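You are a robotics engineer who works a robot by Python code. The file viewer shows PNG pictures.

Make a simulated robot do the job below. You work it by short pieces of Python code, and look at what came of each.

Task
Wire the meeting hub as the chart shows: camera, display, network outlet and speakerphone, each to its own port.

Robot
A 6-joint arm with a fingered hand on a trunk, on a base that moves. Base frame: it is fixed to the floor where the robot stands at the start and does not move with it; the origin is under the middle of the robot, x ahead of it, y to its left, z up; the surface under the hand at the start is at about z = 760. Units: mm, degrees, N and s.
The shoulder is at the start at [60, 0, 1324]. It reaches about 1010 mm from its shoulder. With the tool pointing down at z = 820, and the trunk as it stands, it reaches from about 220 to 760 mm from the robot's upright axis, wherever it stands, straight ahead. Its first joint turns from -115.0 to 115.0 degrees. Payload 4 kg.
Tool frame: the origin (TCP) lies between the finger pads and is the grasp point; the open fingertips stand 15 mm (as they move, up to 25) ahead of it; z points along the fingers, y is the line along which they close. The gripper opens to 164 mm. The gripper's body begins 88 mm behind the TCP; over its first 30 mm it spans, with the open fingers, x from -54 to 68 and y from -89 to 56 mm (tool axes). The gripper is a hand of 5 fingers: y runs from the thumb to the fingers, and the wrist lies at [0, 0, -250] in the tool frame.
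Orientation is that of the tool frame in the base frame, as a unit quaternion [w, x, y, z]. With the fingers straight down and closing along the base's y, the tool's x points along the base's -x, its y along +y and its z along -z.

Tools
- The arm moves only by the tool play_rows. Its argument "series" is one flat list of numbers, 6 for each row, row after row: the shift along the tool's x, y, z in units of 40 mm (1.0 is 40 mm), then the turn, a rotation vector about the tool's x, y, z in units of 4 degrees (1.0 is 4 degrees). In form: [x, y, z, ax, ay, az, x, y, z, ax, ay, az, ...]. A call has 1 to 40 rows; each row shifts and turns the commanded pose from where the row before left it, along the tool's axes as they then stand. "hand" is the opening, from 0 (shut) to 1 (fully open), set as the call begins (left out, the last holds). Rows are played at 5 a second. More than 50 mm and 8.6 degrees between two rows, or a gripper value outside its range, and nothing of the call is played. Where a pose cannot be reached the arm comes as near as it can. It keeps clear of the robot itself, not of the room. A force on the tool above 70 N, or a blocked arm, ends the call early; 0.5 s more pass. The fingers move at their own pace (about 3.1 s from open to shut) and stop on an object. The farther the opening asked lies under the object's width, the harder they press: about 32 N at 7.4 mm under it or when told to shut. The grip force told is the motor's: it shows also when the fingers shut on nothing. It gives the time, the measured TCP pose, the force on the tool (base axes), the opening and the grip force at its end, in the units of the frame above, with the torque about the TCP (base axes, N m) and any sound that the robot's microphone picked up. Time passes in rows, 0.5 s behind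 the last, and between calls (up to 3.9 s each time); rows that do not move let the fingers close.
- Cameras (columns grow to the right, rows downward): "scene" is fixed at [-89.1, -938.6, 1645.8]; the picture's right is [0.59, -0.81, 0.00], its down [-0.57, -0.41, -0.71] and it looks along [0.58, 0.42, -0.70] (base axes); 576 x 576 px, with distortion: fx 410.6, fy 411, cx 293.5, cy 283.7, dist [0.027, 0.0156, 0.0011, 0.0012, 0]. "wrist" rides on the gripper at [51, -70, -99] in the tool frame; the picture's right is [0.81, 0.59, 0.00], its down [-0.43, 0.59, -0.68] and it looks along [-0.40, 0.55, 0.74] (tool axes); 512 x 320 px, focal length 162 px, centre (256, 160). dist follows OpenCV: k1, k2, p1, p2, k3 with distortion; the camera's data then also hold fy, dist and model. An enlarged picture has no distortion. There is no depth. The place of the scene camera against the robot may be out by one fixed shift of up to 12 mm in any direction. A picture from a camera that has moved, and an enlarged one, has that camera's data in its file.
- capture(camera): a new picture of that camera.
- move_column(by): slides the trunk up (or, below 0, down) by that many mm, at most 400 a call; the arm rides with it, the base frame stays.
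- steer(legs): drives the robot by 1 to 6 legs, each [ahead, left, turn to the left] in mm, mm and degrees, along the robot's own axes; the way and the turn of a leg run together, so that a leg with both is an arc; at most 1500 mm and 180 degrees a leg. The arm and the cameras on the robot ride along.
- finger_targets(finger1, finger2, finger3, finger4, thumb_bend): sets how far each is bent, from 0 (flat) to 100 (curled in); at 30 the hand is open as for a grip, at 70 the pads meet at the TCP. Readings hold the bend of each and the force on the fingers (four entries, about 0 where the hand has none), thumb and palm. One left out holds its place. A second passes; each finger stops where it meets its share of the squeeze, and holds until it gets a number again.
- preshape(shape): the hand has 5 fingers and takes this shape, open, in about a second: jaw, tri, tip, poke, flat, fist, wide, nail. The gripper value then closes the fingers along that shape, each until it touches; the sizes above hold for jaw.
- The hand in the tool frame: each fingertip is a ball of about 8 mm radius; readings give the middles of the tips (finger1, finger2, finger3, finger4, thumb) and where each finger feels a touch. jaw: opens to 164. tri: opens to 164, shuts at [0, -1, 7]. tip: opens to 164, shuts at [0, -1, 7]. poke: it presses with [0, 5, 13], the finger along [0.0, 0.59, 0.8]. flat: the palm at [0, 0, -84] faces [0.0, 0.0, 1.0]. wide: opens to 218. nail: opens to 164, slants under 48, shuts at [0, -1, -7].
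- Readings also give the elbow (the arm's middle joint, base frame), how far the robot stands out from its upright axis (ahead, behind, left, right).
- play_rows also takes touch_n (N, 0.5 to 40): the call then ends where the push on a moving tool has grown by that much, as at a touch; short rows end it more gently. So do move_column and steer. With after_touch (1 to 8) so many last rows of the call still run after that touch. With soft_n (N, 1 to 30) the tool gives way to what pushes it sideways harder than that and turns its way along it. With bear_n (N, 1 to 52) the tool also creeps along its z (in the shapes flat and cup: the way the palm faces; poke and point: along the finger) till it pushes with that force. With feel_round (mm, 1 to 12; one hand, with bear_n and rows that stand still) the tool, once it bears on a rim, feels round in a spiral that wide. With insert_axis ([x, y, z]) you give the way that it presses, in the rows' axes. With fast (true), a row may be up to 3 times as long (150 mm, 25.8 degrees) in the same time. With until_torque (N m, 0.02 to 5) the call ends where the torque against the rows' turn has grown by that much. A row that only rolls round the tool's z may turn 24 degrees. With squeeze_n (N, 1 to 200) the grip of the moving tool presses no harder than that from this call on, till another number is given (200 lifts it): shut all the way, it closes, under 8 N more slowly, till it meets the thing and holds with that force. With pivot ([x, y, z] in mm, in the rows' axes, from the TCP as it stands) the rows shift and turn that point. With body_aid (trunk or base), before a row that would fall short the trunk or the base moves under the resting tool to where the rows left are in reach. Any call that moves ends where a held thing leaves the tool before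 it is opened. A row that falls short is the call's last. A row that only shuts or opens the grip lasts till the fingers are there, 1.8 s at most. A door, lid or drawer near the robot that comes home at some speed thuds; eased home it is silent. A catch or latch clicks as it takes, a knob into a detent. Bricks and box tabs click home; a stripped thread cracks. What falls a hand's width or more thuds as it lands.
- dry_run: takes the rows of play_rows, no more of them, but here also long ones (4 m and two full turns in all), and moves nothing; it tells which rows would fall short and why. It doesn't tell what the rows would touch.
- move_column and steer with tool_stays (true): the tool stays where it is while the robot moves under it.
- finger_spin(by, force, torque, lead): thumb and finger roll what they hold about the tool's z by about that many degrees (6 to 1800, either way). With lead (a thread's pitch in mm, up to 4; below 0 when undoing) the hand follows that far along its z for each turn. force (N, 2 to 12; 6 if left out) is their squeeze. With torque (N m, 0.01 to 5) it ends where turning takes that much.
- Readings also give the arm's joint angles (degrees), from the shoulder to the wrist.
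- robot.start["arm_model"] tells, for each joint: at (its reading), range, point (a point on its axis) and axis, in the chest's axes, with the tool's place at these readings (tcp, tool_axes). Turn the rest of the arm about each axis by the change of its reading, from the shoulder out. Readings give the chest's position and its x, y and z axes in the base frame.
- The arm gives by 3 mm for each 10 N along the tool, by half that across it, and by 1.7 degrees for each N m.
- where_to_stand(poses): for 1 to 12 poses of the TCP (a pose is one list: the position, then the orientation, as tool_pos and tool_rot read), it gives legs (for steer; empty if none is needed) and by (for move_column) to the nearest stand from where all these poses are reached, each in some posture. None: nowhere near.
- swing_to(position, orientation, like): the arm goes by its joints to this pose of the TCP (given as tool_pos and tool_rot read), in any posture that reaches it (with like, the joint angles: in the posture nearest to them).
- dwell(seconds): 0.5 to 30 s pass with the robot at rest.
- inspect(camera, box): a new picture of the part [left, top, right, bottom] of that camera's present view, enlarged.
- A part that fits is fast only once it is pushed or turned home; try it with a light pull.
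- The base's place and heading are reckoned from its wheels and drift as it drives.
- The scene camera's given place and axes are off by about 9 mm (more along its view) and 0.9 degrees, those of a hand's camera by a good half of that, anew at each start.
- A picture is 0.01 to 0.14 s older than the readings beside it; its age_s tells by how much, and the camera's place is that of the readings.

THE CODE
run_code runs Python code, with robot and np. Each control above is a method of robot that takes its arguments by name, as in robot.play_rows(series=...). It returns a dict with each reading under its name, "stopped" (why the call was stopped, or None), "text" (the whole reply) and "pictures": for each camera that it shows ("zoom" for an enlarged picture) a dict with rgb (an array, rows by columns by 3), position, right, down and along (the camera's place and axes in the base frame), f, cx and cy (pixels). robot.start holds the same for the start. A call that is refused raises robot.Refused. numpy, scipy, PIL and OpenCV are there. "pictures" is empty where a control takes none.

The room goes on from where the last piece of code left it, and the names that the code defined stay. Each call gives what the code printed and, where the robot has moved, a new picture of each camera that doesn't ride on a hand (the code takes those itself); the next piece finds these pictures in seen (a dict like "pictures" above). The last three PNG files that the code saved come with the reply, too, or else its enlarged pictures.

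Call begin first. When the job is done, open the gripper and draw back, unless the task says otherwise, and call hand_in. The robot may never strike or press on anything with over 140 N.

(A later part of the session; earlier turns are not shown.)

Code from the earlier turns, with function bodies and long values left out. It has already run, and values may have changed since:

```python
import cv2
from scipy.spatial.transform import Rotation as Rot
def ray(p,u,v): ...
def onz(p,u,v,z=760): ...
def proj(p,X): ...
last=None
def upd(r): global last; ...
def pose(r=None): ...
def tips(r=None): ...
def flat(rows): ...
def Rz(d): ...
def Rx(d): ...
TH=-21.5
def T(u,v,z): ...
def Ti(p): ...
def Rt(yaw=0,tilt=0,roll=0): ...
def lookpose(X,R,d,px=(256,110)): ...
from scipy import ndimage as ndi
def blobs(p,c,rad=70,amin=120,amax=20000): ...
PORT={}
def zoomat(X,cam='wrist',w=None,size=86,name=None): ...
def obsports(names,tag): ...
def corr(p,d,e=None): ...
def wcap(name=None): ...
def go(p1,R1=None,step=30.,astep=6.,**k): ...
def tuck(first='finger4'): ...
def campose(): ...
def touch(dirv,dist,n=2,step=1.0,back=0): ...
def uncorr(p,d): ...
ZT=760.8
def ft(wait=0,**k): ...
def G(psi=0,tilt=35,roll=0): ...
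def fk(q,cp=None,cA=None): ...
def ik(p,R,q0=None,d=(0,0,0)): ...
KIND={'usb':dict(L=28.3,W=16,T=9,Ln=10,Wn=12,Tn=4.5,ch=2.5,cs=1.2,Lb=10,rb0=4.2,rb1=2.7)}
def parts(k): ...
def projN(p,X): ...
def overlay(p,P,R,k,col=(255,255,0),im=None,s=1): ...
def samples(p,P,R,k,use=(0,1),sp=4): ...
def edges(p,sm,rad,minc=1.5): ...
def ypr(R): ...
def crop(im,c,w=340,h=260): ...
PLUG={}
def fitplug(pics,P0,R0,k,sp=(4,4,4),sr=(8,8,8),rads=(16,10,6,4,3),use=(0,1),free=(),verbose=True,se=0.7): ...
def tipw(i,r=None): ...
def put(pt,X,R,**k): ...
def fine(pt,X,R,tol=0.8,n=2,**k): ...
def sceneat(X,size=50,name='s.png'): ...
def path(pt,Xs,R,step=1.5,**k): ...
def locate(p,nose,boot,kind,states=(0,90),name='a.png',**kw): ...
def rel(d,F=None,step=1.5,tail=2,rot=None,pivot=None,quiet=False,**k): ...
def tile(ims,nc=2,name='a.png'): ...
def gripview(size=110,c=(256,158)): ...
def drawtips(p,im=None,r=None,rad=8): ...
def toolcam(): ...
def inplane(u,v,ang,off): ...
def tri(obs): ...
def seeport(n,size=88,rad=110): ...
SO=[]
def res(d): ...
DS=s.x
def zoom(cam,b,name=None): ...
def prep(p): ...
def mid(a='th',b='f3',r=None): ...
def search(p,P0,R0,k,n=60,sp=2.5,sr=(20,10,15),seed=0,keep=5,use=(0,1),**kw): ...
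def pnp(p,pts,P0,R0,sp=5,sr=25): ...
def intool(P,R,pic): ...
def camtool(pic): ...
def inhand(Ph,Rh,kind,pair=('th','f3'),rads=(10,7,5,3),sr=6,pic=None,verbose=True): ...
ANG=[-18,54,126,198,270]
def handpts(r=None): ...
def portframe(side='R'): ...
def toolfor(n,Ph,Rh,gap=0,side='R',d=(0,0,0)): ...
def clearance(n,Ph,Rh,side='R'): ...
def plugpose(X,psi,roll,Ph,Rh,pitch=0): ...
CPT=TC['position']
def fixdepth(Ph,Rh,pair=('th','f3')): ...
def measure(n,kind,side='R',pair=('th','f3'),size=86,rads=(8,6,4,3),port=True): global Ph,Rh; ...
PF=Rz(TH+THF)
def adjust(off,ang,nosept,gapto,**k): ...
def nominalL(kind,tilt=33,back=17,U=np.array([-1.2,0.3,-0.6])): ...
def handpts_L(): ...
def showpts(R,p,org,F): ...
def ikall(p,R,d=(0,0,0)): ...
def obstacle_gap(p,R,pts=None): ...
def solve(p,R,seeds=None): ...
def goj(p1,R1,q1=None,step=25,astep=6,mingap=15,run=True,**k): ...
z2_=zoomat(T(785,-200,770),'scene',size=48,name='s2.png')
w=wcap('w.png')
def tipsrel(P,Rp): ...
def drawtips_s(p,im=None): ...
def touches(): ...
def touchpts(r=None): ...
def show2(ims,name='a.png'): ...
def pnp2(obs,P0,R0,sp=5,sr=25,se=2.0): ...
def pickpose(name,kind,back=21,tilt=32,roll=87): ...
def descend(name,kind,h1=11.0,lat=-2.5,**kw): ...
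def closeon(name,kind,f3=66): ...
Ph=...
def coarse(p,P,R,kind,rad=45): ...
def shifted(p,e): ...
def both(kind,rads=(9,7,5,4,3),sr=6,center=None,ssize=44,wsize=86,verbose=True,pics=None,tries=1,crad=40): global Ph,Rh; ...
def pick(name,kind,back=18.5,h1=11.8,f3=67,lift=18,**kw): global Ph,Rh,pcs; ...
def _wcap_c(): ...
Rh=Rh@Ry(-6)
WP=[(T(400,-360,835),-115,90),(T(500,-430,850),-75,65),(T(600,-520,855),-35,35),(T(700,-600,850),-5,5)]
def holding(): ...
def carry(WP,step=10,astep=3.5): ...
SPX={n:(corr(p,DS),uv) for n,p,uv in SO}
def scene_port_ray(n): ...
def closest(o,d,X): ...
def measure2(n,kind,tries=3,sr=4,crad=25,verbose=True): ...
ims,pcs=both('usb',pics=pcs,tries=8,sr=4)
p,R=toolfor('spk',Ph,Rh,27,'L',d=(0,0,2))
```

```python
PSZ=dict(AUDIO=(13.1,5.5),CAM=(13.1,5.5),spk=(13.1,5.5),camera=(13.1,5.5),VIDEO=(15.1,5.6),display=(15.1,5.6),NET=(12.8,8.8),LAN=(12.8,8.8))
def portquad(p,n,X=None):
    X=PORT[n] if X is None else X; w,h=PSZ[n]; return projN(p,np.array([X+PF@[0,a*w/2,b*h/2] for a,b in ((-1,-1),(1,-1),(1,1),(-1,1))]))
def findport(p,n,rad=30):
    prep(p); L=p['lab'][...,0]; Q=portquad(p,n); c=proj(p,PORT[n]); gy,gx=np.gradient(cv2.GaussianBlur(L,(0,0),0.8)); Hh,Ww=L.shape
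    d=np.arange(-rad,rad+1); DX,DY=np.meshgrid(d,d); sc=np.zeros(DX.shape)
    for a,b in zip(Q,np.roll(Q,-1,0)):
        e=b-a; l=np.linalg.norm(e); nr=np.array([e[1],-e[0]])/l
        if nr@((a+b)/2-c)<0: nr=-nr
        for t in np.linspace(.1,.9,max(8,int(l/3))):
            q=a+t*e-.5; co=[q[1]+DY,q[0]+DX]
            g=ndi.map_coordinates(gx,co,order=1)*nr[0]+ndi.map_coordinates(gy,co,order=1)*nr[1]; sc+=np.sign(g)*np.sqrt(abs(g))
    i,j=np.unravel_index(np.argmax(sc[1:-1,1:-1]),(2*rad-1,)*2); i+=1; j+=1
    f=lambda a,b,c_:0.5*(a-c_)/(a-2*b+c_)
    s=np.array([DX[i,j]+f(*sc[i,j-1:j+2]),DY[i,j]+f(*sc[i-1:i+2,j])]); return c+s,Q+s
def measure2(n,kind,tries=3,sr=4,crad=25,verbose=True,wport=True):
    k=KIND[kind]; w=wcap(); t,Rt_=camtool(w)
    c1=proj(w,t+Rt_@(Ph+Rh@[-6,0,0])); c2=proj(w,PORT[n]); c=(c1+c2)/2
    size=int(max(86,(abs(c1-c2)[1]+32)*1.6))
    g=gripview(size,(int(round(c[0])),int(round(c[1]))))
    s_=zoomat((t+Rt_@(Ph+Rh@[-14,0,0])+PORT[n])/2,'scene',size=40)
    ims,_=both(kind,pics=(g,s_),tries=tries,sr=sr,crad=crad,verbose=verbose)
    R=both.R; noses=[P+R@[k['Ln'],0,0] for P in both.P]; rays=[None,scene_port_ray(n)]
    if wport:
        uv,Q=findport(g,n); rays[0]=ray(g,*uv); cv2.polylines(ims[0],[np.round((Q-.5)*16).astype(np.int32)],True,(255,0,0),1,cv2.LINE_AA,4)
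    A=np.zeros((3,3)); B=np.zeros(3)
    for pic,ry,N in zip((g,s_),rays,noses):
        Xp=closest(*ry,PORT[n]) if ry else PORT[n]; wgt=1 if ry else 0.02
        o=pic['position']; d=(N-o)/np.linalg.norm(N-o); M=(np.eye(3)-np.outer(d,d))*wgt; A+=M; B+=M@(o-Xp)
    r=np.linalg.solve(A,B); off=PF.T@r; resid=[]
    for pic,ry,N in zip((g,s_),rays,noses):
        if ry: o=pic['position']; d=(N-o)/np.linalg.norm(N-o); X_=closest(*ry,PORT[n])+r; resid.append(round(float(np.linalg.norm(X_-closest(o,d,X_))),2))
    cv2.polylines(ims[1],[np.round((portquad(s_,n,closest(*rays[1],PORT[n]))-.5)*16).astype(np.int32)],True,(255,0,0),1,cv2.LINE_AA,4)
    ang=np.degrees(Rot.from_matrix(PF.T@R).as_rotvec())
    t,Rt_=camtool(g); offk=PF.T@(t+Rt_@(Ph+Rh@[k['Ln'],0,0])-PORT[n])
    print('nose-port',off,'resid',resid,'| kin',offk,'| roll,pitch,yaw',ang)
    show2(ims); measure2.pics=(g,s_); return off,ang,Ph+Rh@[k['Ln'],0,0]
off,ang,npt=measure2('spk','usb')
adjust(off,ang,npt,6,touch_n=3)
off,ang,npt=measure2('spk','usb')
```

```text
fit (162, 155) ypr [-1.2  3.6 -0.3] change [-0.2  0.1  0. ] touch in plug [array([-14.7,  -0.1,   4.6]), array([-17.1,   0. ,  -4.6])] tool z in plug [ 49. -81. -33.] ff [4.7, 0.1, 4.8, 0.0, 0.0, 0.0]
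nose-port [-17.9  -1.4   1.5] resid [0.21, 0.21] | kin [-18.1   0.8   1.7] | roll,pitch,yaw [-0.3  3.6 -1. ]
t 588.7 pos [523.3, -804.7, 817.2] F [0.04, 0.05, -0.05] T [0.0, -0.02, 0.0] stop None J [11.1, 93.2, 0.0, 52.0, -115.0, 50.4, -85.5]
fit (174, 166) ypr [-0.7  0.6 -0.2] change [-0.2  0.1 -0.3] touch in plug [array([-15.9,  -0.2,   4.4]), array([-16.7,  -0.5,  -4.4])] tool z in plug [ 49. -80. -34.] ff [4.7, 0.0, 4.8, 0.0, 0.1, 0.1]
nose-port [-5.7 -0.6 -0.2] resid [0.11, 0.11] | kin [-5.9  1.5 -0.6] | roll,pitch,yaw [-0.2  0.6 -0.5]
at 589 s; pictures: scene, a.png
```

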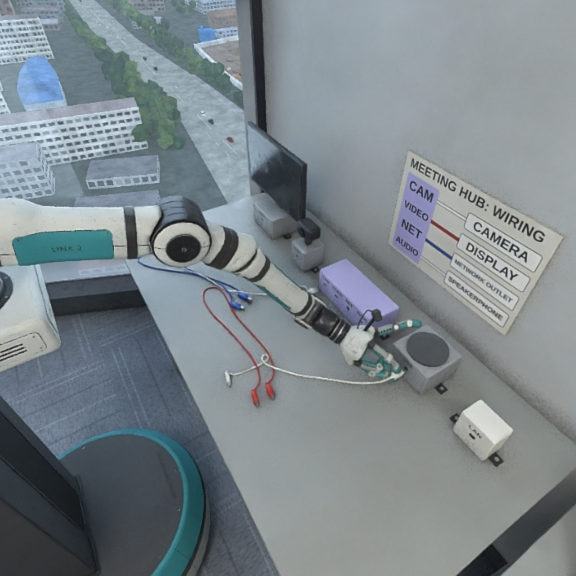

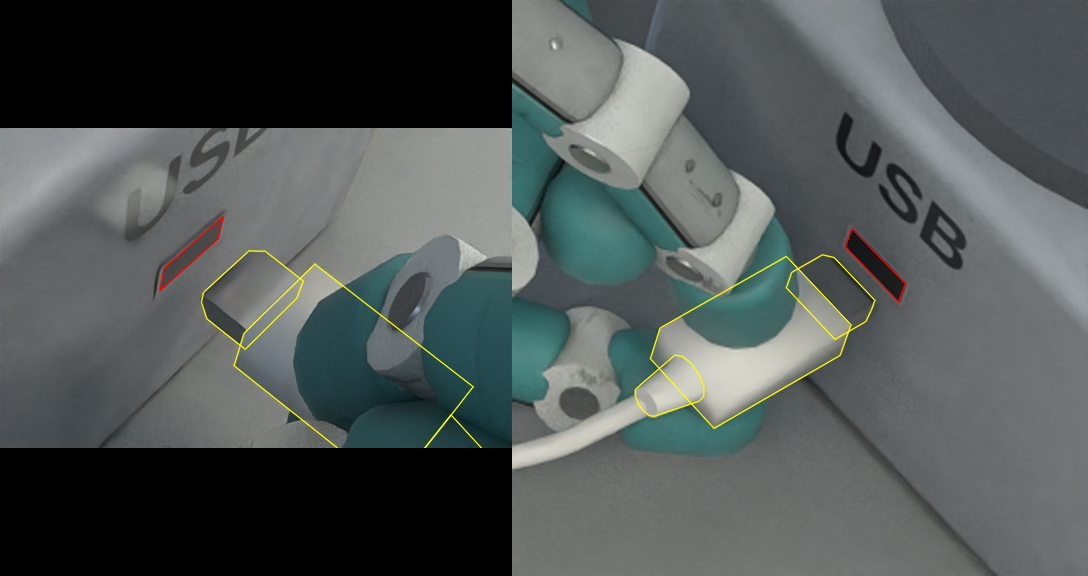

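```python
adjust(off,ang*0.5,npt,2.7)
off,ang,npt=measure2('spk','usb',verbose=False)
def feed(d,dy=0,dz=0):
    rel([d,dy,dz],PF,step=0.5,tail=4,quiet=True); F=PF.T@np.array(last['mean force'])
    print('F',F,'f1',last['fingertips'][0],'f3',last['fingertips'][2],last['finger forces'][0],last['finger forces'][2],[l for l in last['text'].split('\n') if 'sound' in l or 'click' in l]); return F
if abs(off[1])<1 and abs(off[2])<1:
    F=feed(2.5,-off[1],-off[2])
    for i in range(2):
        if F[0]<-1.2: break
        F=feed(1.5)
    off,ang,npt=measure2('spk','usb',wport=False)
```

```text
t 589.8 pos [526.0, -804.8, 817.0] F [0.0, 0.04, -0.11] T [0.0, 0.0, 0.03] stop None J [11.1, 93.4, 0.0, 51.6, -115.7, 50.1, -84.9]
nose-port [-2.2  0.4  0.2] resid [0.09, 0.09] | kin [-1.1  1.5 -0.3] | roll,pitch,yaw [-0.2  0.   0.1]
F [-0.8 -0.2  0.1] f1 [0.1, 2.1, -0.6] f3 [-12.9, 17.4, 10.8] 4.9 4.9 []
F [-1.4  0.2 -0.2] f1 [-0.4, 3.1, -0.6] f3 [-12.9, 17.4, 10.8] 5.0 5.2 []
fit (173, 151) ypr [-1.  -1.4  0.7] change [ 0.9 -1.5 -0.9] touch in plug [array([-16.6,   0.5,   4.2]), array([-17.9,  -0.1,  -4.2])] tool z in plug [ 49. -80. -34.] ff [5.0, 0.1, 5.2, 0.0, 0.0, 0.0]
nose-port [ 1.7  0.1 -0.9] resid [0.01] | kin [0.6 1.3 0.8] | roll,pitch,yaw [ 0.7 -1.4 -0.7]
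at 593 s; pictures: scene, a.png
```

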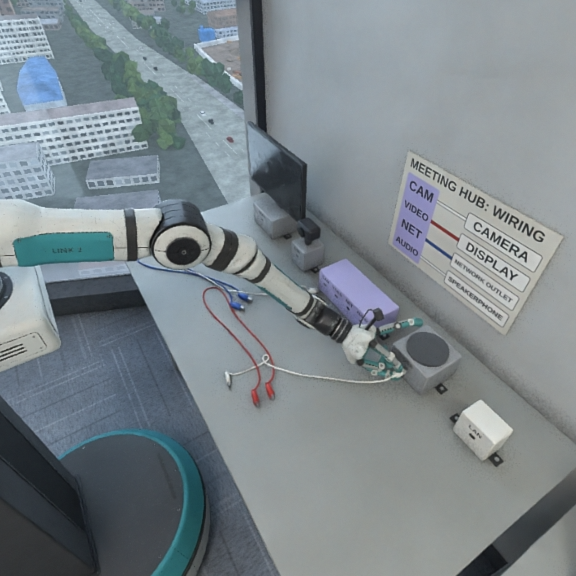

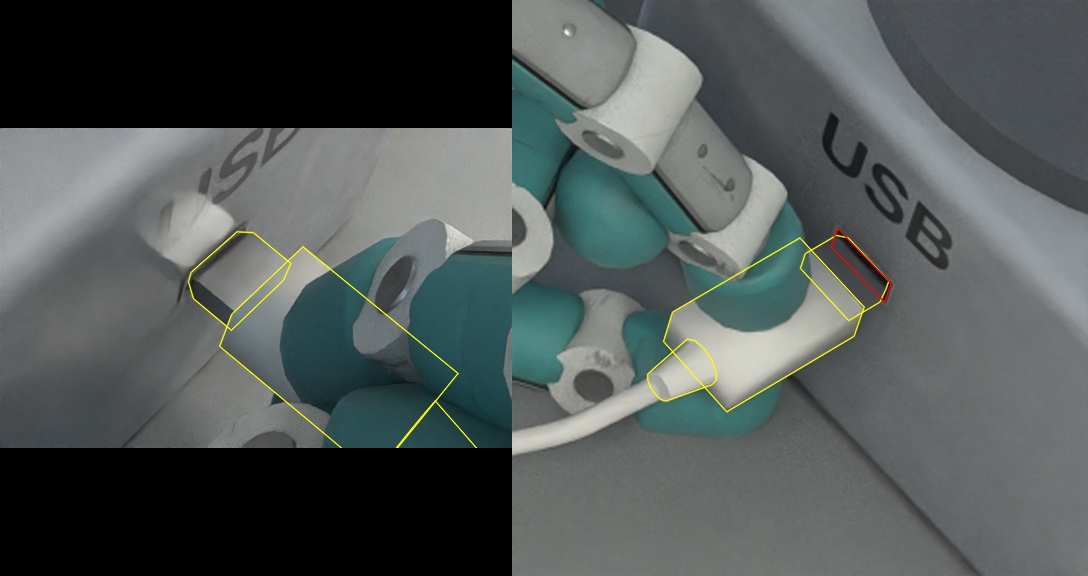

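```python
def look(n,name='a.png'):
    g=zoomat(PORT[n]+PF@[-4,0,0],size=44); s_=zoomat(PORT[n]+PF@[-4,0,0],'scene',size=18); show2([g['rgb'],s_['rgb']],name); return g,s_
g,s_=look('spk')
```

```text
at 593 s; pictures: a.png
```

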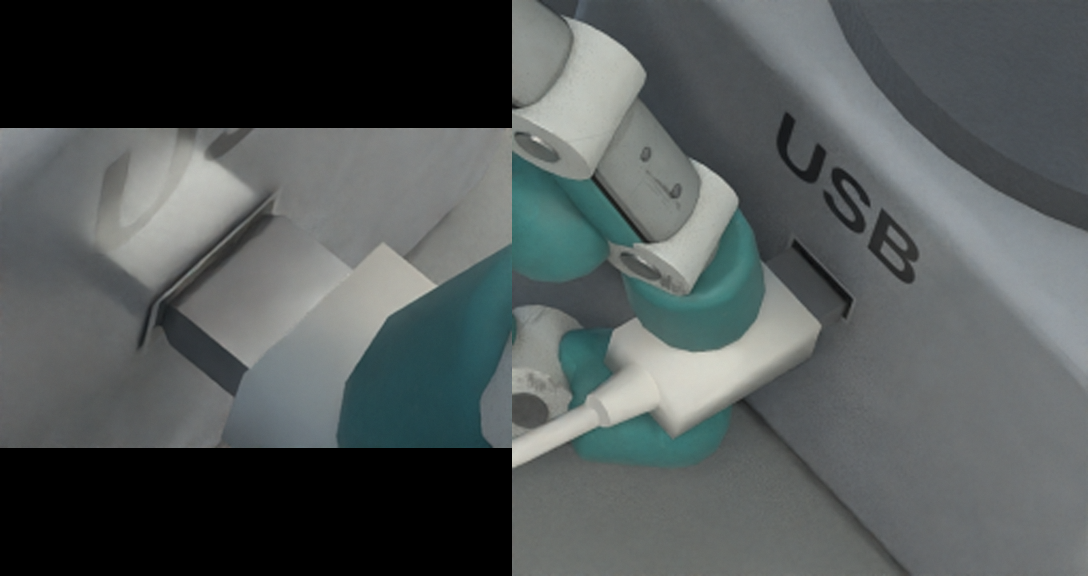

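```python
for i in range(4):
    F=feed(1.0)
    if F[0]<-2.8 or not holding(): break
g,s_=look('spk')
```

```text
F [-2.3  0.2 -0.1] f1 [-0.5, 3.5, 0.5] f3 [-11.7, 16.2, 11.1] 5.1 5.3 []
F [-2.7  0.2 -0.2] f1 [1.3, 2.2, 0.1] f3 [-12.1, 17.4, 11.3] 5.2 5.4 []
F [-3.1  0.4 -0.2] f1 [1.3, 2.2, 0.1] f3 [-12.1, 17.4, 11.3] 5.0 5.2 []
at 598 s; pictures: scene, a.png
```

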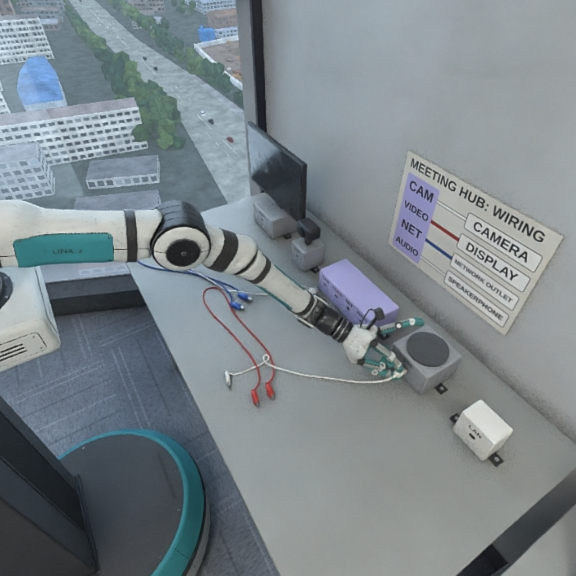

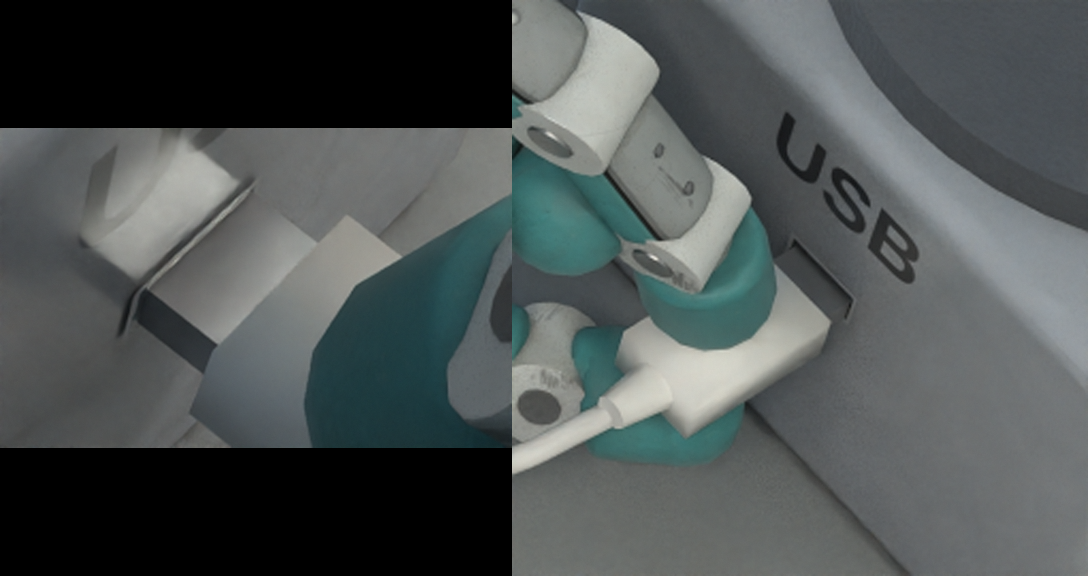

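```python
for i in range(4):
    F=feed(1.0)
    if F[0]<-5 or not holding(): break
g,s_=look('spk')
```

```text
F [-4.2  0.5  0. ] f1 [0.7, 4.0, -0.4] f3 [-12.1, 17.4, 11.3] 5.6 5.5 []
F [-5.   0.7  0. ] f1 [1.2, 3.8, -1.5] f3 [-12.1, 17.4, 11.3] 5.4 5.3 []
F [-1.7  0.8 -0.3] f1 [0.4, 2.9, -1.4] f3 [-12.1, 17.0, 10.7] 3.5 4.3 []
F [-3.   0.5  0. ] f1 [0.4, 2.9, -1.4] f3 [-12.1, 17.0, 10.7] 4.6 4.6 []
at 604 s; pictures: scene, a.png
```

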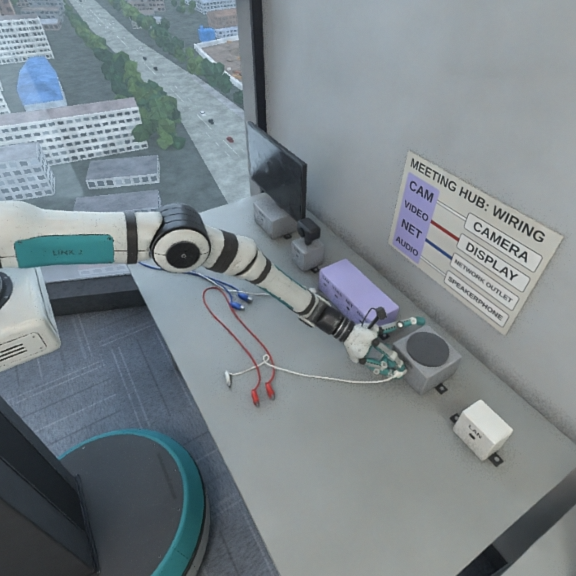

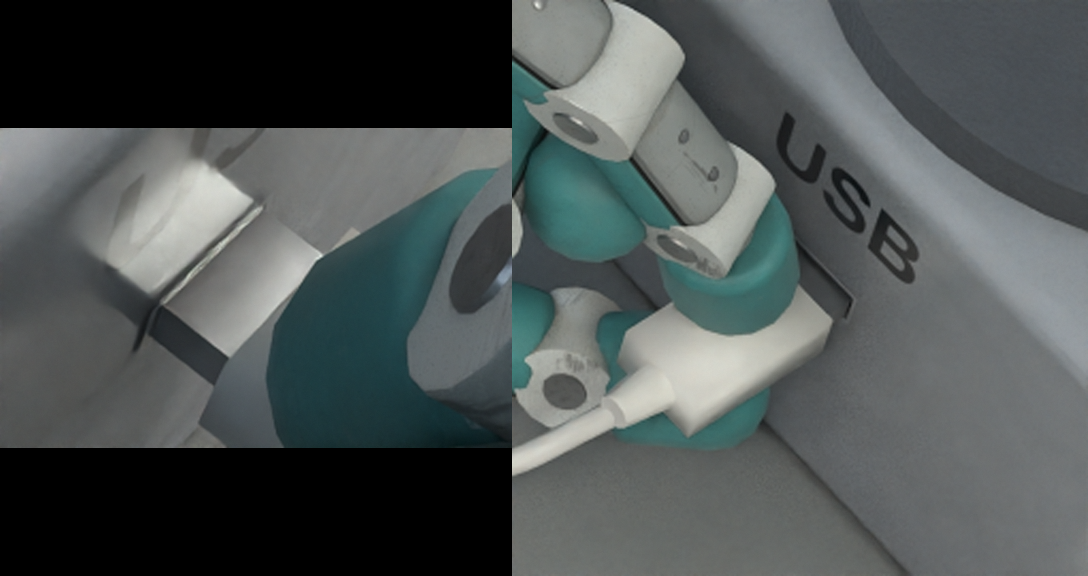

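```python
def plugdepth(n,kind,pic=None):
    pass
Z=[]
for i in range(5):
    F=feed(-0.8)
    Z.append(zoomat(PORT['spk']+PF@[-10,0,0],'scene',size=18)['rgb'][130:450,100:460])
    if F[0]>1.5: break
tile(Z,3)
```

```text
F [-2.3  0.6 -1. ] f1 [0.4, 2.9, -1.4] f3 [-12.1, 17.0, 10.7] 3.8 4.8 []
F [-0.9  0.5 -0.2] f1 [0.4, 2.9, -1.4] f3 [-12.1, 17.0, 10.7] 4.0 4.3 []
F [ 0.8 -0.1 -0.4] f1 [-0.5, 2.3, -0.2] f3 [-11.4, 16.2, 10.8] 3.7 4.4 []
F [ 0.7  0.2 -0.5] f1 [-0.5, 2.3, -0.2] f3 [-11.4, 16.2, 10.8] 3.9 4.3 []
F [ 0.3  0.2 -0.8] f1 [-0.5, 2.3, -0.2] f3 [-11.4, 16.2, 10.8] 4.0 4.4 []
at 610 s; pictures: scene, a.png
```

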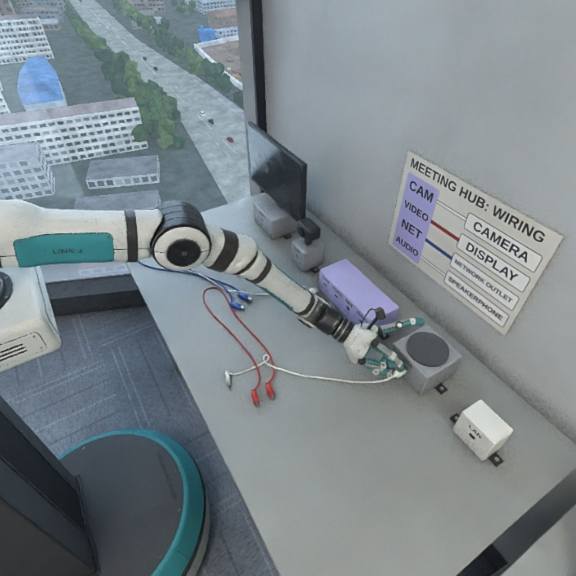

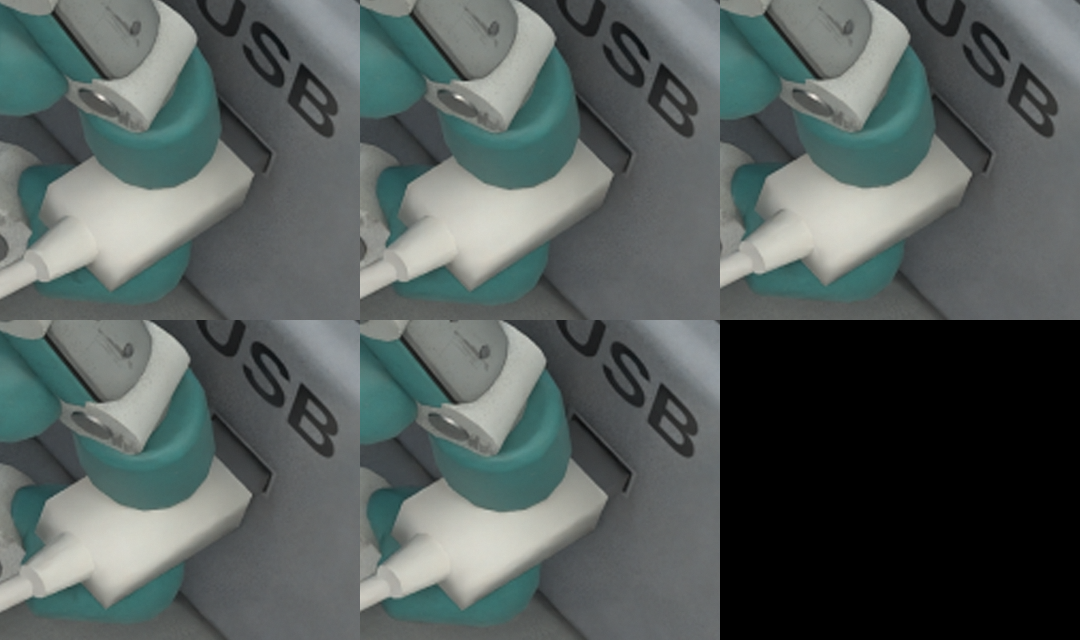

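```python
def snap(n): return zoomat(PORT[n]+PF@[-10,0,0],'scene',size=18)['rgb'][130:450,100:460]
def wiggle(n,adv=0.5,amp=4,axis=2,cyc=1,m=3):
    p0,R0=pose(); piv=R0.T@(PORT[n]-p0); rows=[]; R=R0; ax=PF[:,axis]
    seq=[1]*m+[-1]*(2*m)+[1]*m
    for c in range(cyc):
        for s in seq:
            rows.append(list(R.T@PF[:,0]*adv/len(seq)/40)+list(R.T@ax*s*amp/m/4)); R=Rot.from_rotvec(ax*np.radians(s*amp/m)).as_matrix()@R
    upd(robot.play_rows(series=flat(rows+[[0]*6]*3),pivot=[float(x) for x in piv])); F=PF.T@np.array(last['mean force'])
    print('wig F',F,'f1',last['fingertips'][0],'f3',last['fingertips'][2],last['finger forces'][0],last['finger forces'][2],last['stopped'],[l for l in last['text'].split('\n') if 'sound' in l or 'click' in l]); return F
Z=[]
for i in range(6):
    F=feed(1.0 if i else 2.0)
    if F[0]<-2.5: break
Z.append(snap('spk'))
for i in range(2):
    F=wiggle('spk',adv=0.6); Z.append(snap('spk'))
    if not holding(): break
tile(Z,3)
```

```text
F [-1.9  0.4  0.1] f1 [-0.2, 2.8, -1.2] f3 [-11.5, 17.1, 11.2] 5.0 5.3 []
F [-2.6  0.5 -0.4] f1 [-0.2, 2.8, -1.2] f3 [-10.7, 17.2, 11.4] 3.8 4.3 []
wig F [-1.5  0.3 -0.1] f1 [-0.2, 2.8, -1.2] f3 [-12.1, 17.3, 11.4] 4.2 4.6 None []
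wig F [-0.7  0.2  0.4] f1 [4.4, 7.1, 0.1] f3 [-11.2, 15.9, 11.2] 3.4 3.4 None []
at 621 s; pictures: scene, a.png
```

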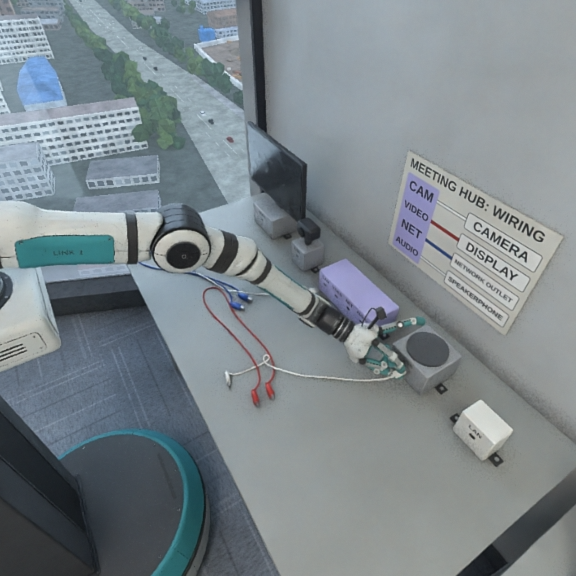

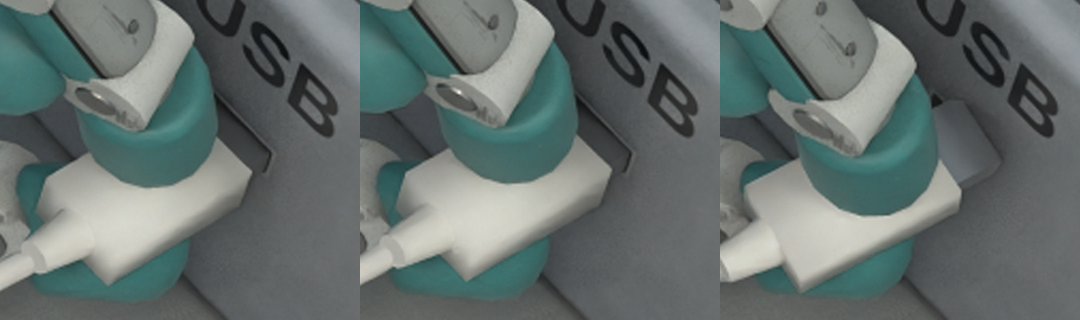

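```python
rel([-12,0,0],PF,step=1.5,quiet=True); rel([-60,0,0],PF,step=4,quiet=True); tips()
ims,pcs=both('usb',tries=14,sr=8); show2(ims,'b.png')
P=both.P[0]; 
p,R=plugpose([P[0],P[1],ZT+40],0,22,Ph,Rh); print(obstacle_gap(p,R)); go(p,R,step=3,astep=2,quiet=True)
touch([0,0,-1],30,2.5,step=1); tips(); print(tipw('f3')[2]-ZT)
s0=zoomat([P[0],P[1],ZT+10],'scene',size=50)
rel([0,0,1],quiet=True)
ft(1.5,finger1=62); s1=zoomat([P[0],P[1],ZT+10],'scene',size=50)
tile([s0['rgb'],s1['rgb']])
```

```text
w 110.0 F 4.6 bend [74.0, 100.0, 63.0, 90.0, 0.0] 
   tips [[3.0, 5.7, -0.3], [-13.1, -18.3, -53.4], [-12.0, 15.4, 10.4], [14.6, 5.8, -28.7], [0.5, -117.6, -13.5]] ff [4.4, 0.0, 4.5, 0.0, 0.0, 0.1]
fit (133, 100) ypr [-7.3 -7.3  1.4] change [ 0.4 -5.7 -5.9] touch in plug [array([-10.3,   3. ,   4.8]), array([-10.8,   1.9,  -4.8])] tool z in plug [ 54. -75. -38.] ff [4.4, 0.0, 4.5, 0.0, 0.0, 0.1]
(np.float64(21.9), 'f3tip', 'table')
t 635.5 pos [465.0, -788.0, 790.1] F [-0.8, 0.0, -0.4] T [-0.05, 0.01, -0.02] stop stopped in row 28: the force on the tool changed by as much as was asked; the commanded pose now lies on the row's line, as far along as the tool got J [19.6, 79.1, 0.0, 75.7, -136.3, 29.2, -65.0]
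w 97.4 F 0.1 bend [79.0, 100.0, 66.0, 90.0, 0.0] 
   tips [[-10.6, -6.6, -5.8], [-13.1, -18.3, -53.4], [-7.2, 12.3, 8.2], [14.6, 5.8, -28.7], [0.5, -117.6, -13.5]] ff [0.1, 0.0, 1.0, 0.0, 0.0, 0.0]
13.355381696727932
at 640 s; pictures: scene, b.png, a.png
```

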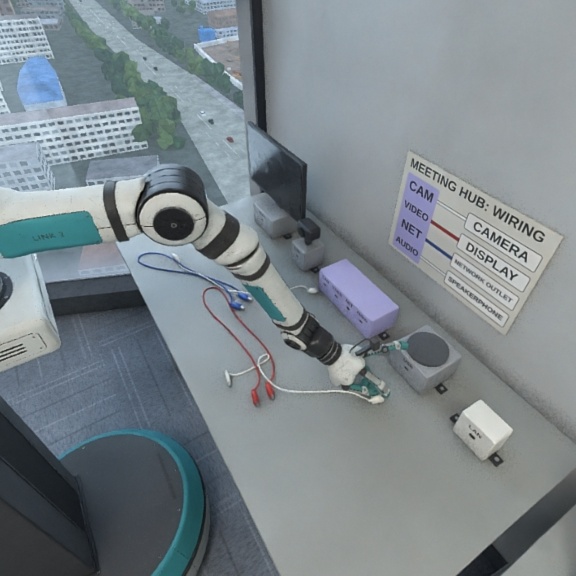

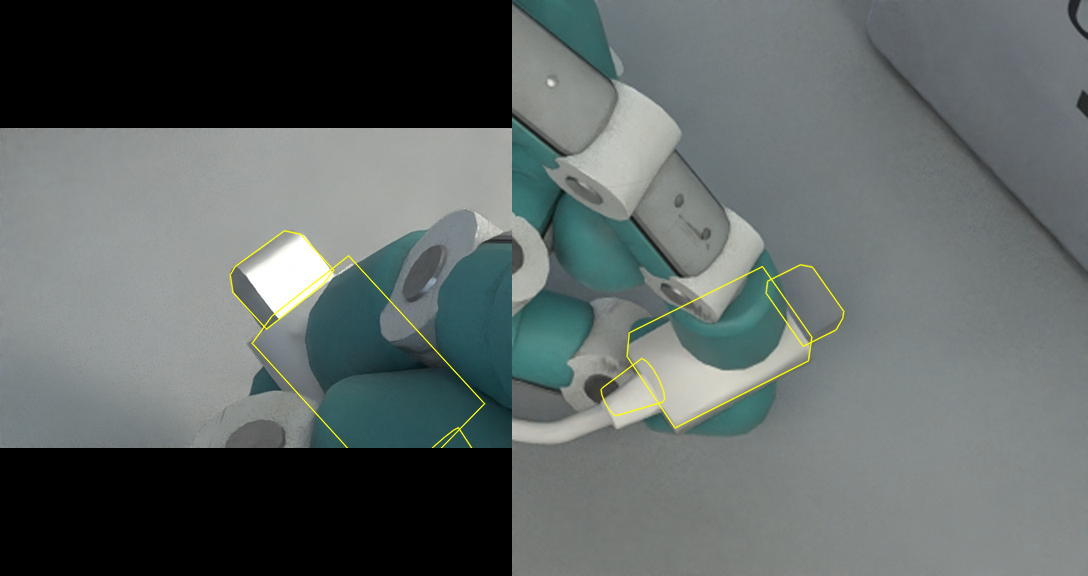

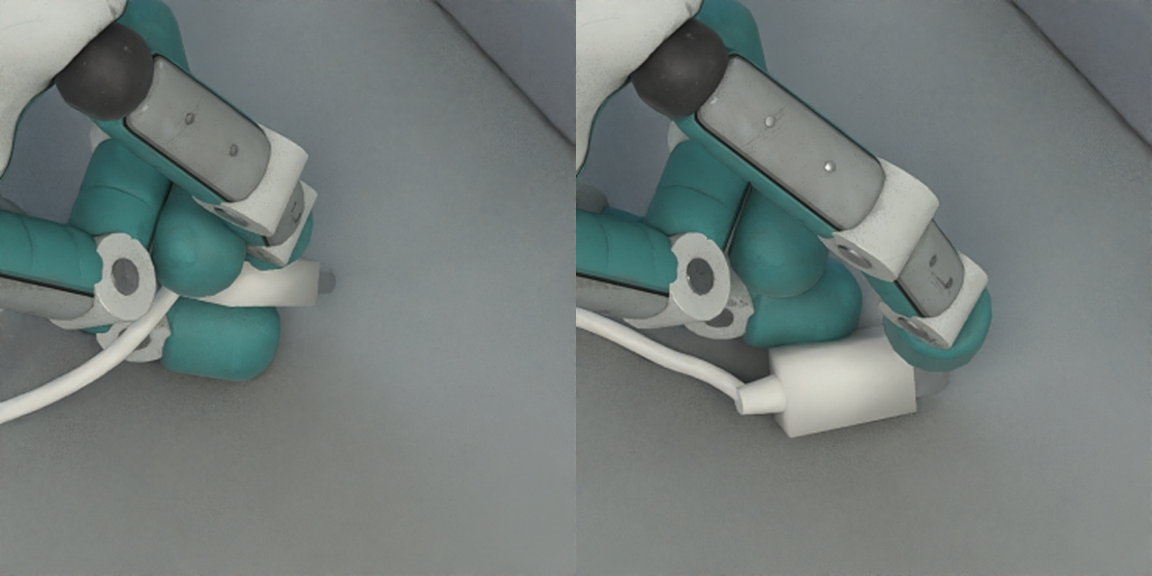

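```python
rel([-5,15,15],PF,step=3,quiet=True); rel([-20,20,70],PF,step=10,quiet=True)
ft(2,finger1=35,finger3=35)
zs=zoomat([P[0],P[1],ZT+5],'scene',size=40,name='s.png')
Xw=T(790,-195,765); R=Rt(-35,15,0); p=lookpose(Xw,R,215,(240,100)); print(Ti(p))
goj(T(640,-380,930),Rz(TH-20)@Rx(60)@Rh.T)
goj(p,R,mingap=10)
w=wcap('w.png'); z=zoomat(Xw,w=w,size=86,name='z.png')
```

```text
[ 767.2 -161.8  856.4]
goj to [  11.   44.    0.  113. -140.   11.  -17.] rows 9 gap (np.float64(41.9), 'f3tip', 'table')
t 649.8 pos [455.4, -587.9, 929.0] F [-0.27, 0.21, -0.01] T [0.02, 0.02, 0.04] stop None J [11.0, 43.9, 0.0, 113.1, -143.0, 11.3, -15.3]
   err [-0.8  0.2 -1. ]
goj to [-10.  71.   0.  63. -18.  36. -32.] rows 18 gap (np.float64(4.1), 'f3tip', 'devices')
Traceback (most recent call last):
  File "code97", line 7, in <module>
    goj(p,R,mingap=10)
    ~~~^^^^^^^^^^^^^^^
  File "code68", line 28, in goj
    if g[0]<mingap: raise RuntimeError('too near')
                    ^^^^^^^^^^^^^^^^^^^^^^^^^^^^^^
RuntimeError: too near
at 650 s; pictures: scene, s.png
```

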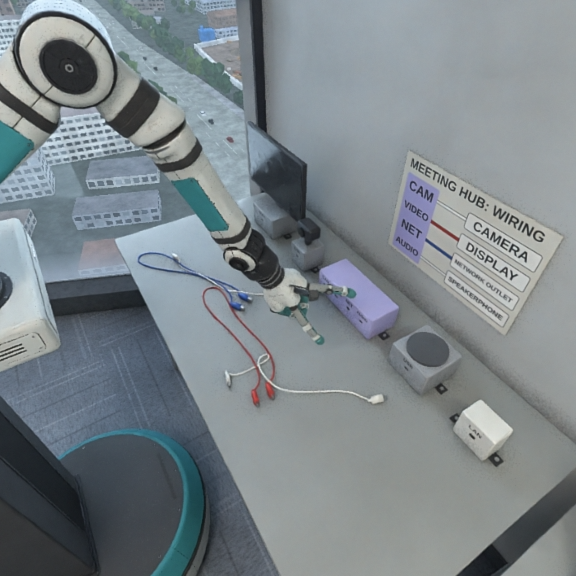

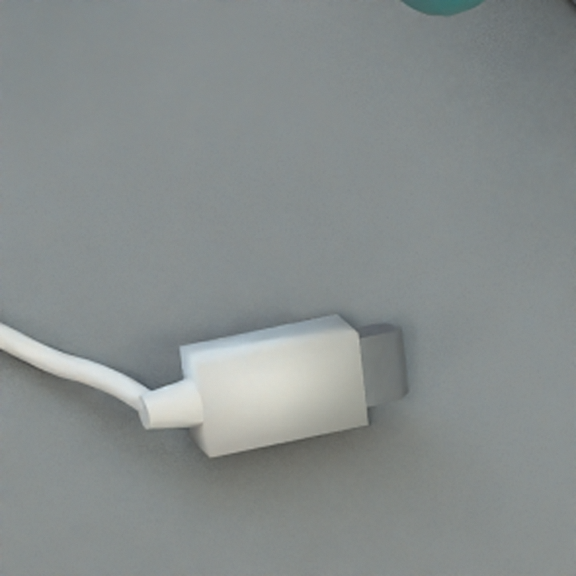

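```python
def locate_any(p,nose,boot,kind,name='a.png',rolls=range(0,180,15),top=2):
    k=KIND[kind]; C_=[]
    for roll in rolls:
        c,s_=abs(np.cos(np.radians(roll))),abs(np.sin(np.radians(roll))); h=ZT+(k['T']*c+k['W']*s_)/2
        a=onz(p,*nose,h); b=onz(p,*boot,h); n=(a-b)/np.linalg.norm(a-b); psi=np.degrees(np.arctan2(n[1],n[0]))
        P0=(a+b)/2+n*((k['L']+k['Lb']-k['Ln'])/2); R0=Rz(psi)@Rx(roll); P0=P0+coarse(p,P0,R0,kind,12)[0]
        try: P,R,_=fitplug([p],P0,R0,k,sp=(2,2,0.7),sr=(6,6,6),rads=(10,7,5,3),verbose=False)
        except ValueError: continue
        C_.append((fitplug.q[1],fitplug.q[0],P,R))
    C_.sort(key=lambda c:-c[0])
    for c in C_[:4]: print(c[:2],Ti(c[2]),ypr(c[3]))
    if name: tile([overlay(p,c[2],c[3],k) for c in C_[:top]],top,name)
    return C_[0][2:]
PLUG['w2a']=locate_any(zs,(406,362),(145,411),'usb')
PLUG['w1b']=locate_any(z2_,(374,262),(222,280),'usb','b.png')
```

```text
(126, 132) [ 725.8 -581.1  769.8] [-18.6   1.2  51.4]
(126, 132) [ 725.7 -581.1  769.9] [-18.6   1.2  51.7]
(126, 130) [ 726.  -581.   769.5] [-18.7   0.9  52.6]
(102, 116) [ 727.8 -580.5  767.5] [-21.8  -5.1 175.6]
(49, 56) [ 803.9 -195.4  767.5] [-19.2   3.3  32.9]
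(49, 55) [ 803.  -196.6  769. ] [-19.3   3.1  33.5]
(48, 55) [ 802.1 -197.2  770. ] [-23.6  -1.4  54.6]
(48, 59) [ 802.3 -197.8  770.2] [-24.   -1.1  92.8]
at 650 s; pictures: a.png, b.png
```

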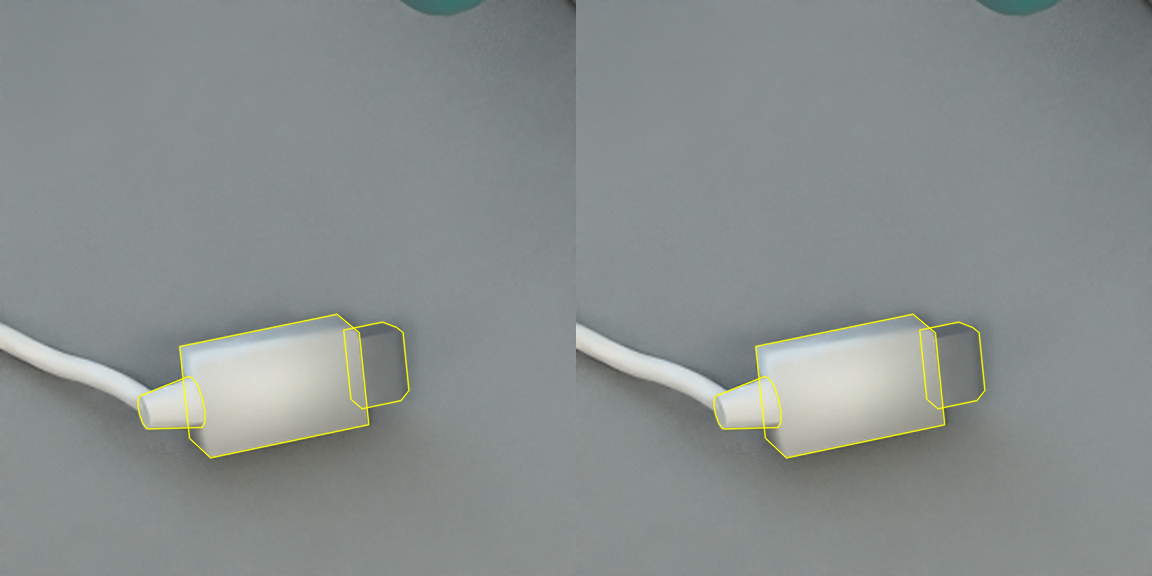

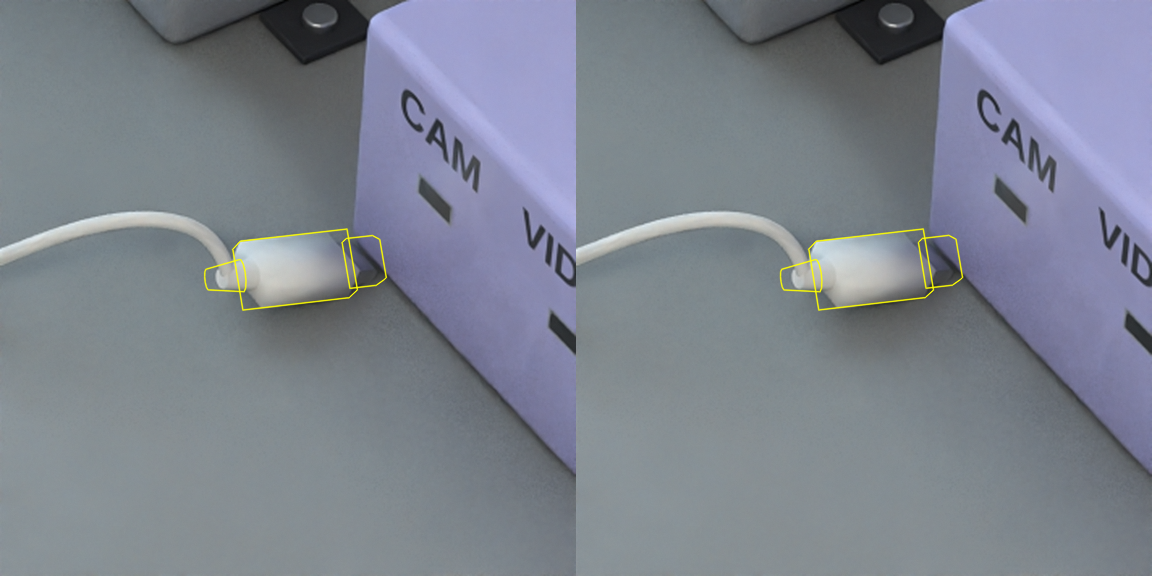

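```python
NM=['f1','f2','f3','f4','th']
def evec(i): return np.array([np.cos(np.radians(ANG[i])),np.sin(np.radians(ANG[i])),0])
TB=np.array([0,10,20,30,45,70,72,74,76,78,80,85,90,100]); TR=np.array([118,112,102,90,59,8,4.3,1,-1.8,-5,-8.3,-12,-15.5,-22]); TZ=np.array([-10.5,-5,1,7,7,7.3,4,1.5,-1,-3.7,-6.5,-17,-28,-52])
def tipof(i,b): return evec(i)*np.interp(b,TB,TR)+[0,0,np.interp(b,TB,TZ)]
def fake(bends): return dict(bend=bends,fingertips=[tipof(i,b) for i,b in enumerate(bends)])
def gripframe(up,lo,tilt,gam,back,T_=9,side='L'):
    U=tipof(up,75.5); sep=T_+13.3
    rs=np.linspace(5,50,451); Ls=rs[:,None]*evec(lo)+[0,0,9.5]; i=np.argmin(abs(np.linalg.norm(Ls-U,axis=1)-sep)); Lw=Ls[i]
    h=(U-Lw)[:2]; h/=np.linalg.norm(h); zt=np.array([*(h*np.cos(np.radians(gam))),-np.sin(np.radians(gam))])
    a=np.array([0,0,1.])-zt[2]*zt; a/=np.linalg.norm(a); b=np.cross(zt,a); s=np.sin(np.radians(tilt))/a[2]
    for sg in (1,-1):
        n=s*a+sg*np.sqrt(1-s*s)*b; y=np.cross(zt,n)
        if (y[2]<0)==(side=='L'): break
    return Lw+zt*(4.4+T_/2)+n*back,np.array([n,y,zt]).T,70-(rs[i]-8)/2.05
def segd(p,q,a,b):
    ts=np.linspace(0,1,60)[:,None]; A=p+(q-p)*ts; d=b-a; u=np.clip(((A-a)@d)/(d@d),0,1)[:,None]; return np.linalg.norm(A-(a+u*d),axis=1).min()
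def vis(hp,eye,X):
    m=1e9
    for f in NM:
        c=[hp[f+k][0] for k in ('mcp','pip','dip','tip')]
        for a,b in zip(c,c[1:]): m=min(m,segd(X,eye,a,b)-10.5)
    return round(m,1)
for up,lo,bs in [(4,2,1),(0,3,2),(3,1,0),(0,2,1)]:
  for tilt in (20,25):
    Pp,Rr,bl=gripframe(up,lo,tilt,21,18); others=[i for i in range(5) if i not in (up,lo,bs)]
    B=[0]*5; B[up]=75.5; B[lo]=bl; B[others[0]]=100; B[others[1]]=90
    hp=handpts(fake(B)); pick_=sorted((round((Rr.T@(q-Pp))[1]+8-r,1),k) for k,(q,r) in hp.items())[:5]
    B[bs]=60; hp=handpts(fake(B)); Q={k:(Rr.T@(q-Pp),r) for k,(q,r) in hp.items()}
    print(NM[up],NM[lo],NM[bs],tilt,'pickup low',pick_)
    print('    front',sorted(((round(q[0]+r,1),k,round(q[2]+45-r)) for k,(q,r) in Q.items()),reverse=True)[:4],'low',min((round(q[2]+45-r,1),k) for k,(q,r) in Q.items()))
    print('    backstop tip',Q[NM[bs]+'tip'][0],'dip',Q[NM[bs]+'dip'][0],'cam',Rr.T@(CPT-Pp),'vis nose',vis(hp,CPT,Pp+Rr@[7,0,2]),'port',vis(hp,CPT,Pp+Rr@[16,0,0]))
```

```text
th f3 f2 20 pickup low [(np.float64(-20.9), 'f2tip'), (np.float64(-0.3), 'f2dip'), (np.float64(0.9), 'thtip'), (np.float64(1.0), 'f3tip'), (np.float64(14.6), 'thdip')]
    front [(np.float64(7.5), 'f4mcp', 60), (np.float64(7.2), 'f4pip', 52), (np.float64(5.6), 'thpip', 90), (np.float64(0.0), 'thmcp', 110)] low (np.float64(10.4), 'f3pip')
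    backstop tip [-41.8 -12.1   4.1] dip [-61.5   6.2   9.8] cam [-36.8  58.3 121.3] vis nose -5.3 port -4.3
th f3 f2 25 pickup low [(np.float64(-31.5), 'f2tip'), (np.float64(-10.7), 'f2dip'), (np.float64(0.8), 'thtip'), (np.float64(0.9), 'f3tip'), (np.float64(14.9), 'thdip')]
    front [(np.float64(2.2), 'thpip', 90), (np.float64(2.1), 'f4pip', 52), (np.float64(-2.6), 'f4mcp', 60), (np.float64(-4.5), 'thdip', 66)] low (np.float64(10.4), 'f3pip')
    backstop tip [-40.6 -14.3   4.1] dip [-61.9   2.1   9.8] cam [-42.2  56.3 121.3] vis nose -4.1 port -2.8
f1 f4 f3 20 pickup low [(np.float64(-20.9), 'f3tip'), (np.float64(-0.3), 'f3dip'), (np.float64(0.9), 'f1tip'), (np.float64(1.0), 'f4tip'), (np.float64(14.6), 'f1dip')]
    front [(np.float64(55.6), 'cam', 100), (np.float64(7.5), 'thmcp', 60), (np.float64(7.2), 'thpip', 52), (np.float64(5.6), 'f1pip', 90)] low (np.float64(10.4), 'f4pip')
    backstop tip [-41.8 -12.1   4.1] dip [-61.5   6.2   9.8] cam [ 23.3 104.1  67.7] vis nose 13.1 port 17.0
f1 f4 f3 25 pickup low [(np.float64(-31.5), 'f3tip'), (np.float64(-10.7), 'f3dip'), (np.float64(0.8), 'f1tip'), (np.float64(0.9), 'f4tip'), (np.float64(14.9), 'f1dip')]
    front [(np.float64(44.2), 'cam', 100), (np.float64(2.2), 'f1pip', 90), (np.float64(2.1), 'thpip', 52), (np.float64(-2.6), 'thmcp', 60)] low (np.float64(10.4), 'f4pip')
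    backstop tip [-40.6 -14.3   4.1] dip [-61.9   2.1   9.8] cam [ 13.3 107.6  67.7] vis nose 13.6 port 17.5
f4 f2 f1 20 pickup low [(np.float64(-20.9), 'f1tip'), (np.float64(-0.3), 'f1dip'), (np.float64(0.9), 'f4tip'), (np.float64(1.0), 'f2tip'), (np.float64(14.6), 'f4dip')]
    front [(np.float64(7.5), 'f3mcp', 60), (np.float64(5.6), 'f4pip', 90), (np.float64(3.5), 'f3pip', 53), (np.float64(0.0), 'f4mcp', 110)] low (np.float64(10.4), 'f2pip')
    backstop tip [-41.8 -12.1   4.1] dip [-61.5   6.2   9.8] cam [-115.3   47.2   73.3] vis nose -6.5 port -7.6
f4 f2 f1 25 pickup low [(np.float64(-31.5), 'f1tip'), (np.float64(-10.7), 'f1dip'), (np.float64(0.8), 'f4tip'), (np.float64(0.9), 'f2tip'), (np.float64(14.1), 'thdip')]
    front [(np.float64(2.2), 'f4pip', 90), (np.float64(-1.5), 'f3pip', 53), (np.float64(-2.6), 'f3mcp', 60), (np.float64(-4.5), 'f4dip', 66)] low (np.float64(10.4), 'f2pip')
    backstop tip [-40.6 -14.3   4.1] dip [-61.9   2.1   9.8] cam [-119.4   37.8   73.3] vis nose -8.0 port -7.9
f1 f3 f2 20 pickup low [(np.float64(-18.1), 'f2tip'), (np.float64(0.9), 'f1tip'), (np.float64(1.0), 'f3tip'), (np.float64(2.2), 'f2dip'), (np.float64(7.0), 'f1dip')]
    front [(np.float64(7.5), 'f4mcp', 63), (np.float64(3.0), 'f4pip', 55), (np.float64(-0.7), 'thpip', 88), (np.float64(-3.3), 'thmcp', 112)] low (np.float64(10.4), 'f3pip')
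    backstop tip [-42.8 -11.8   2.4] dip [-62.4   6.9   7.4] cam [-42.8  55.9 121.4] vis nose -1.3 port -1.4
f1 f3 f2 25 pickup low [(np.float64(-28.8), 'f2tip'), (np.float64(-8.2), 'f2dip'), (np.float64(0.8), 'f1tip'), (np.float64(0.9), 'f3tip'), (np.float64(5.5), 'f1dip')]
    front [(np.float64(-1.9), 'f4pip', 55), (np.float64(-2.4), 'f4mcp', 63), (np.float64(-4.0), 'thpip', 88), (np.float64(-9.9), 'f1tip', 49)] low (np.float64(10.4), 'f3pip')
    backstop tip [-41.6 -14.1   2.4] dip [-62.8   2.6   7.4] cam [-48.   53.3 121.4] vis nose -0.1 port 0.1
at 650 s; pictures: none, as the robot has not moved
```

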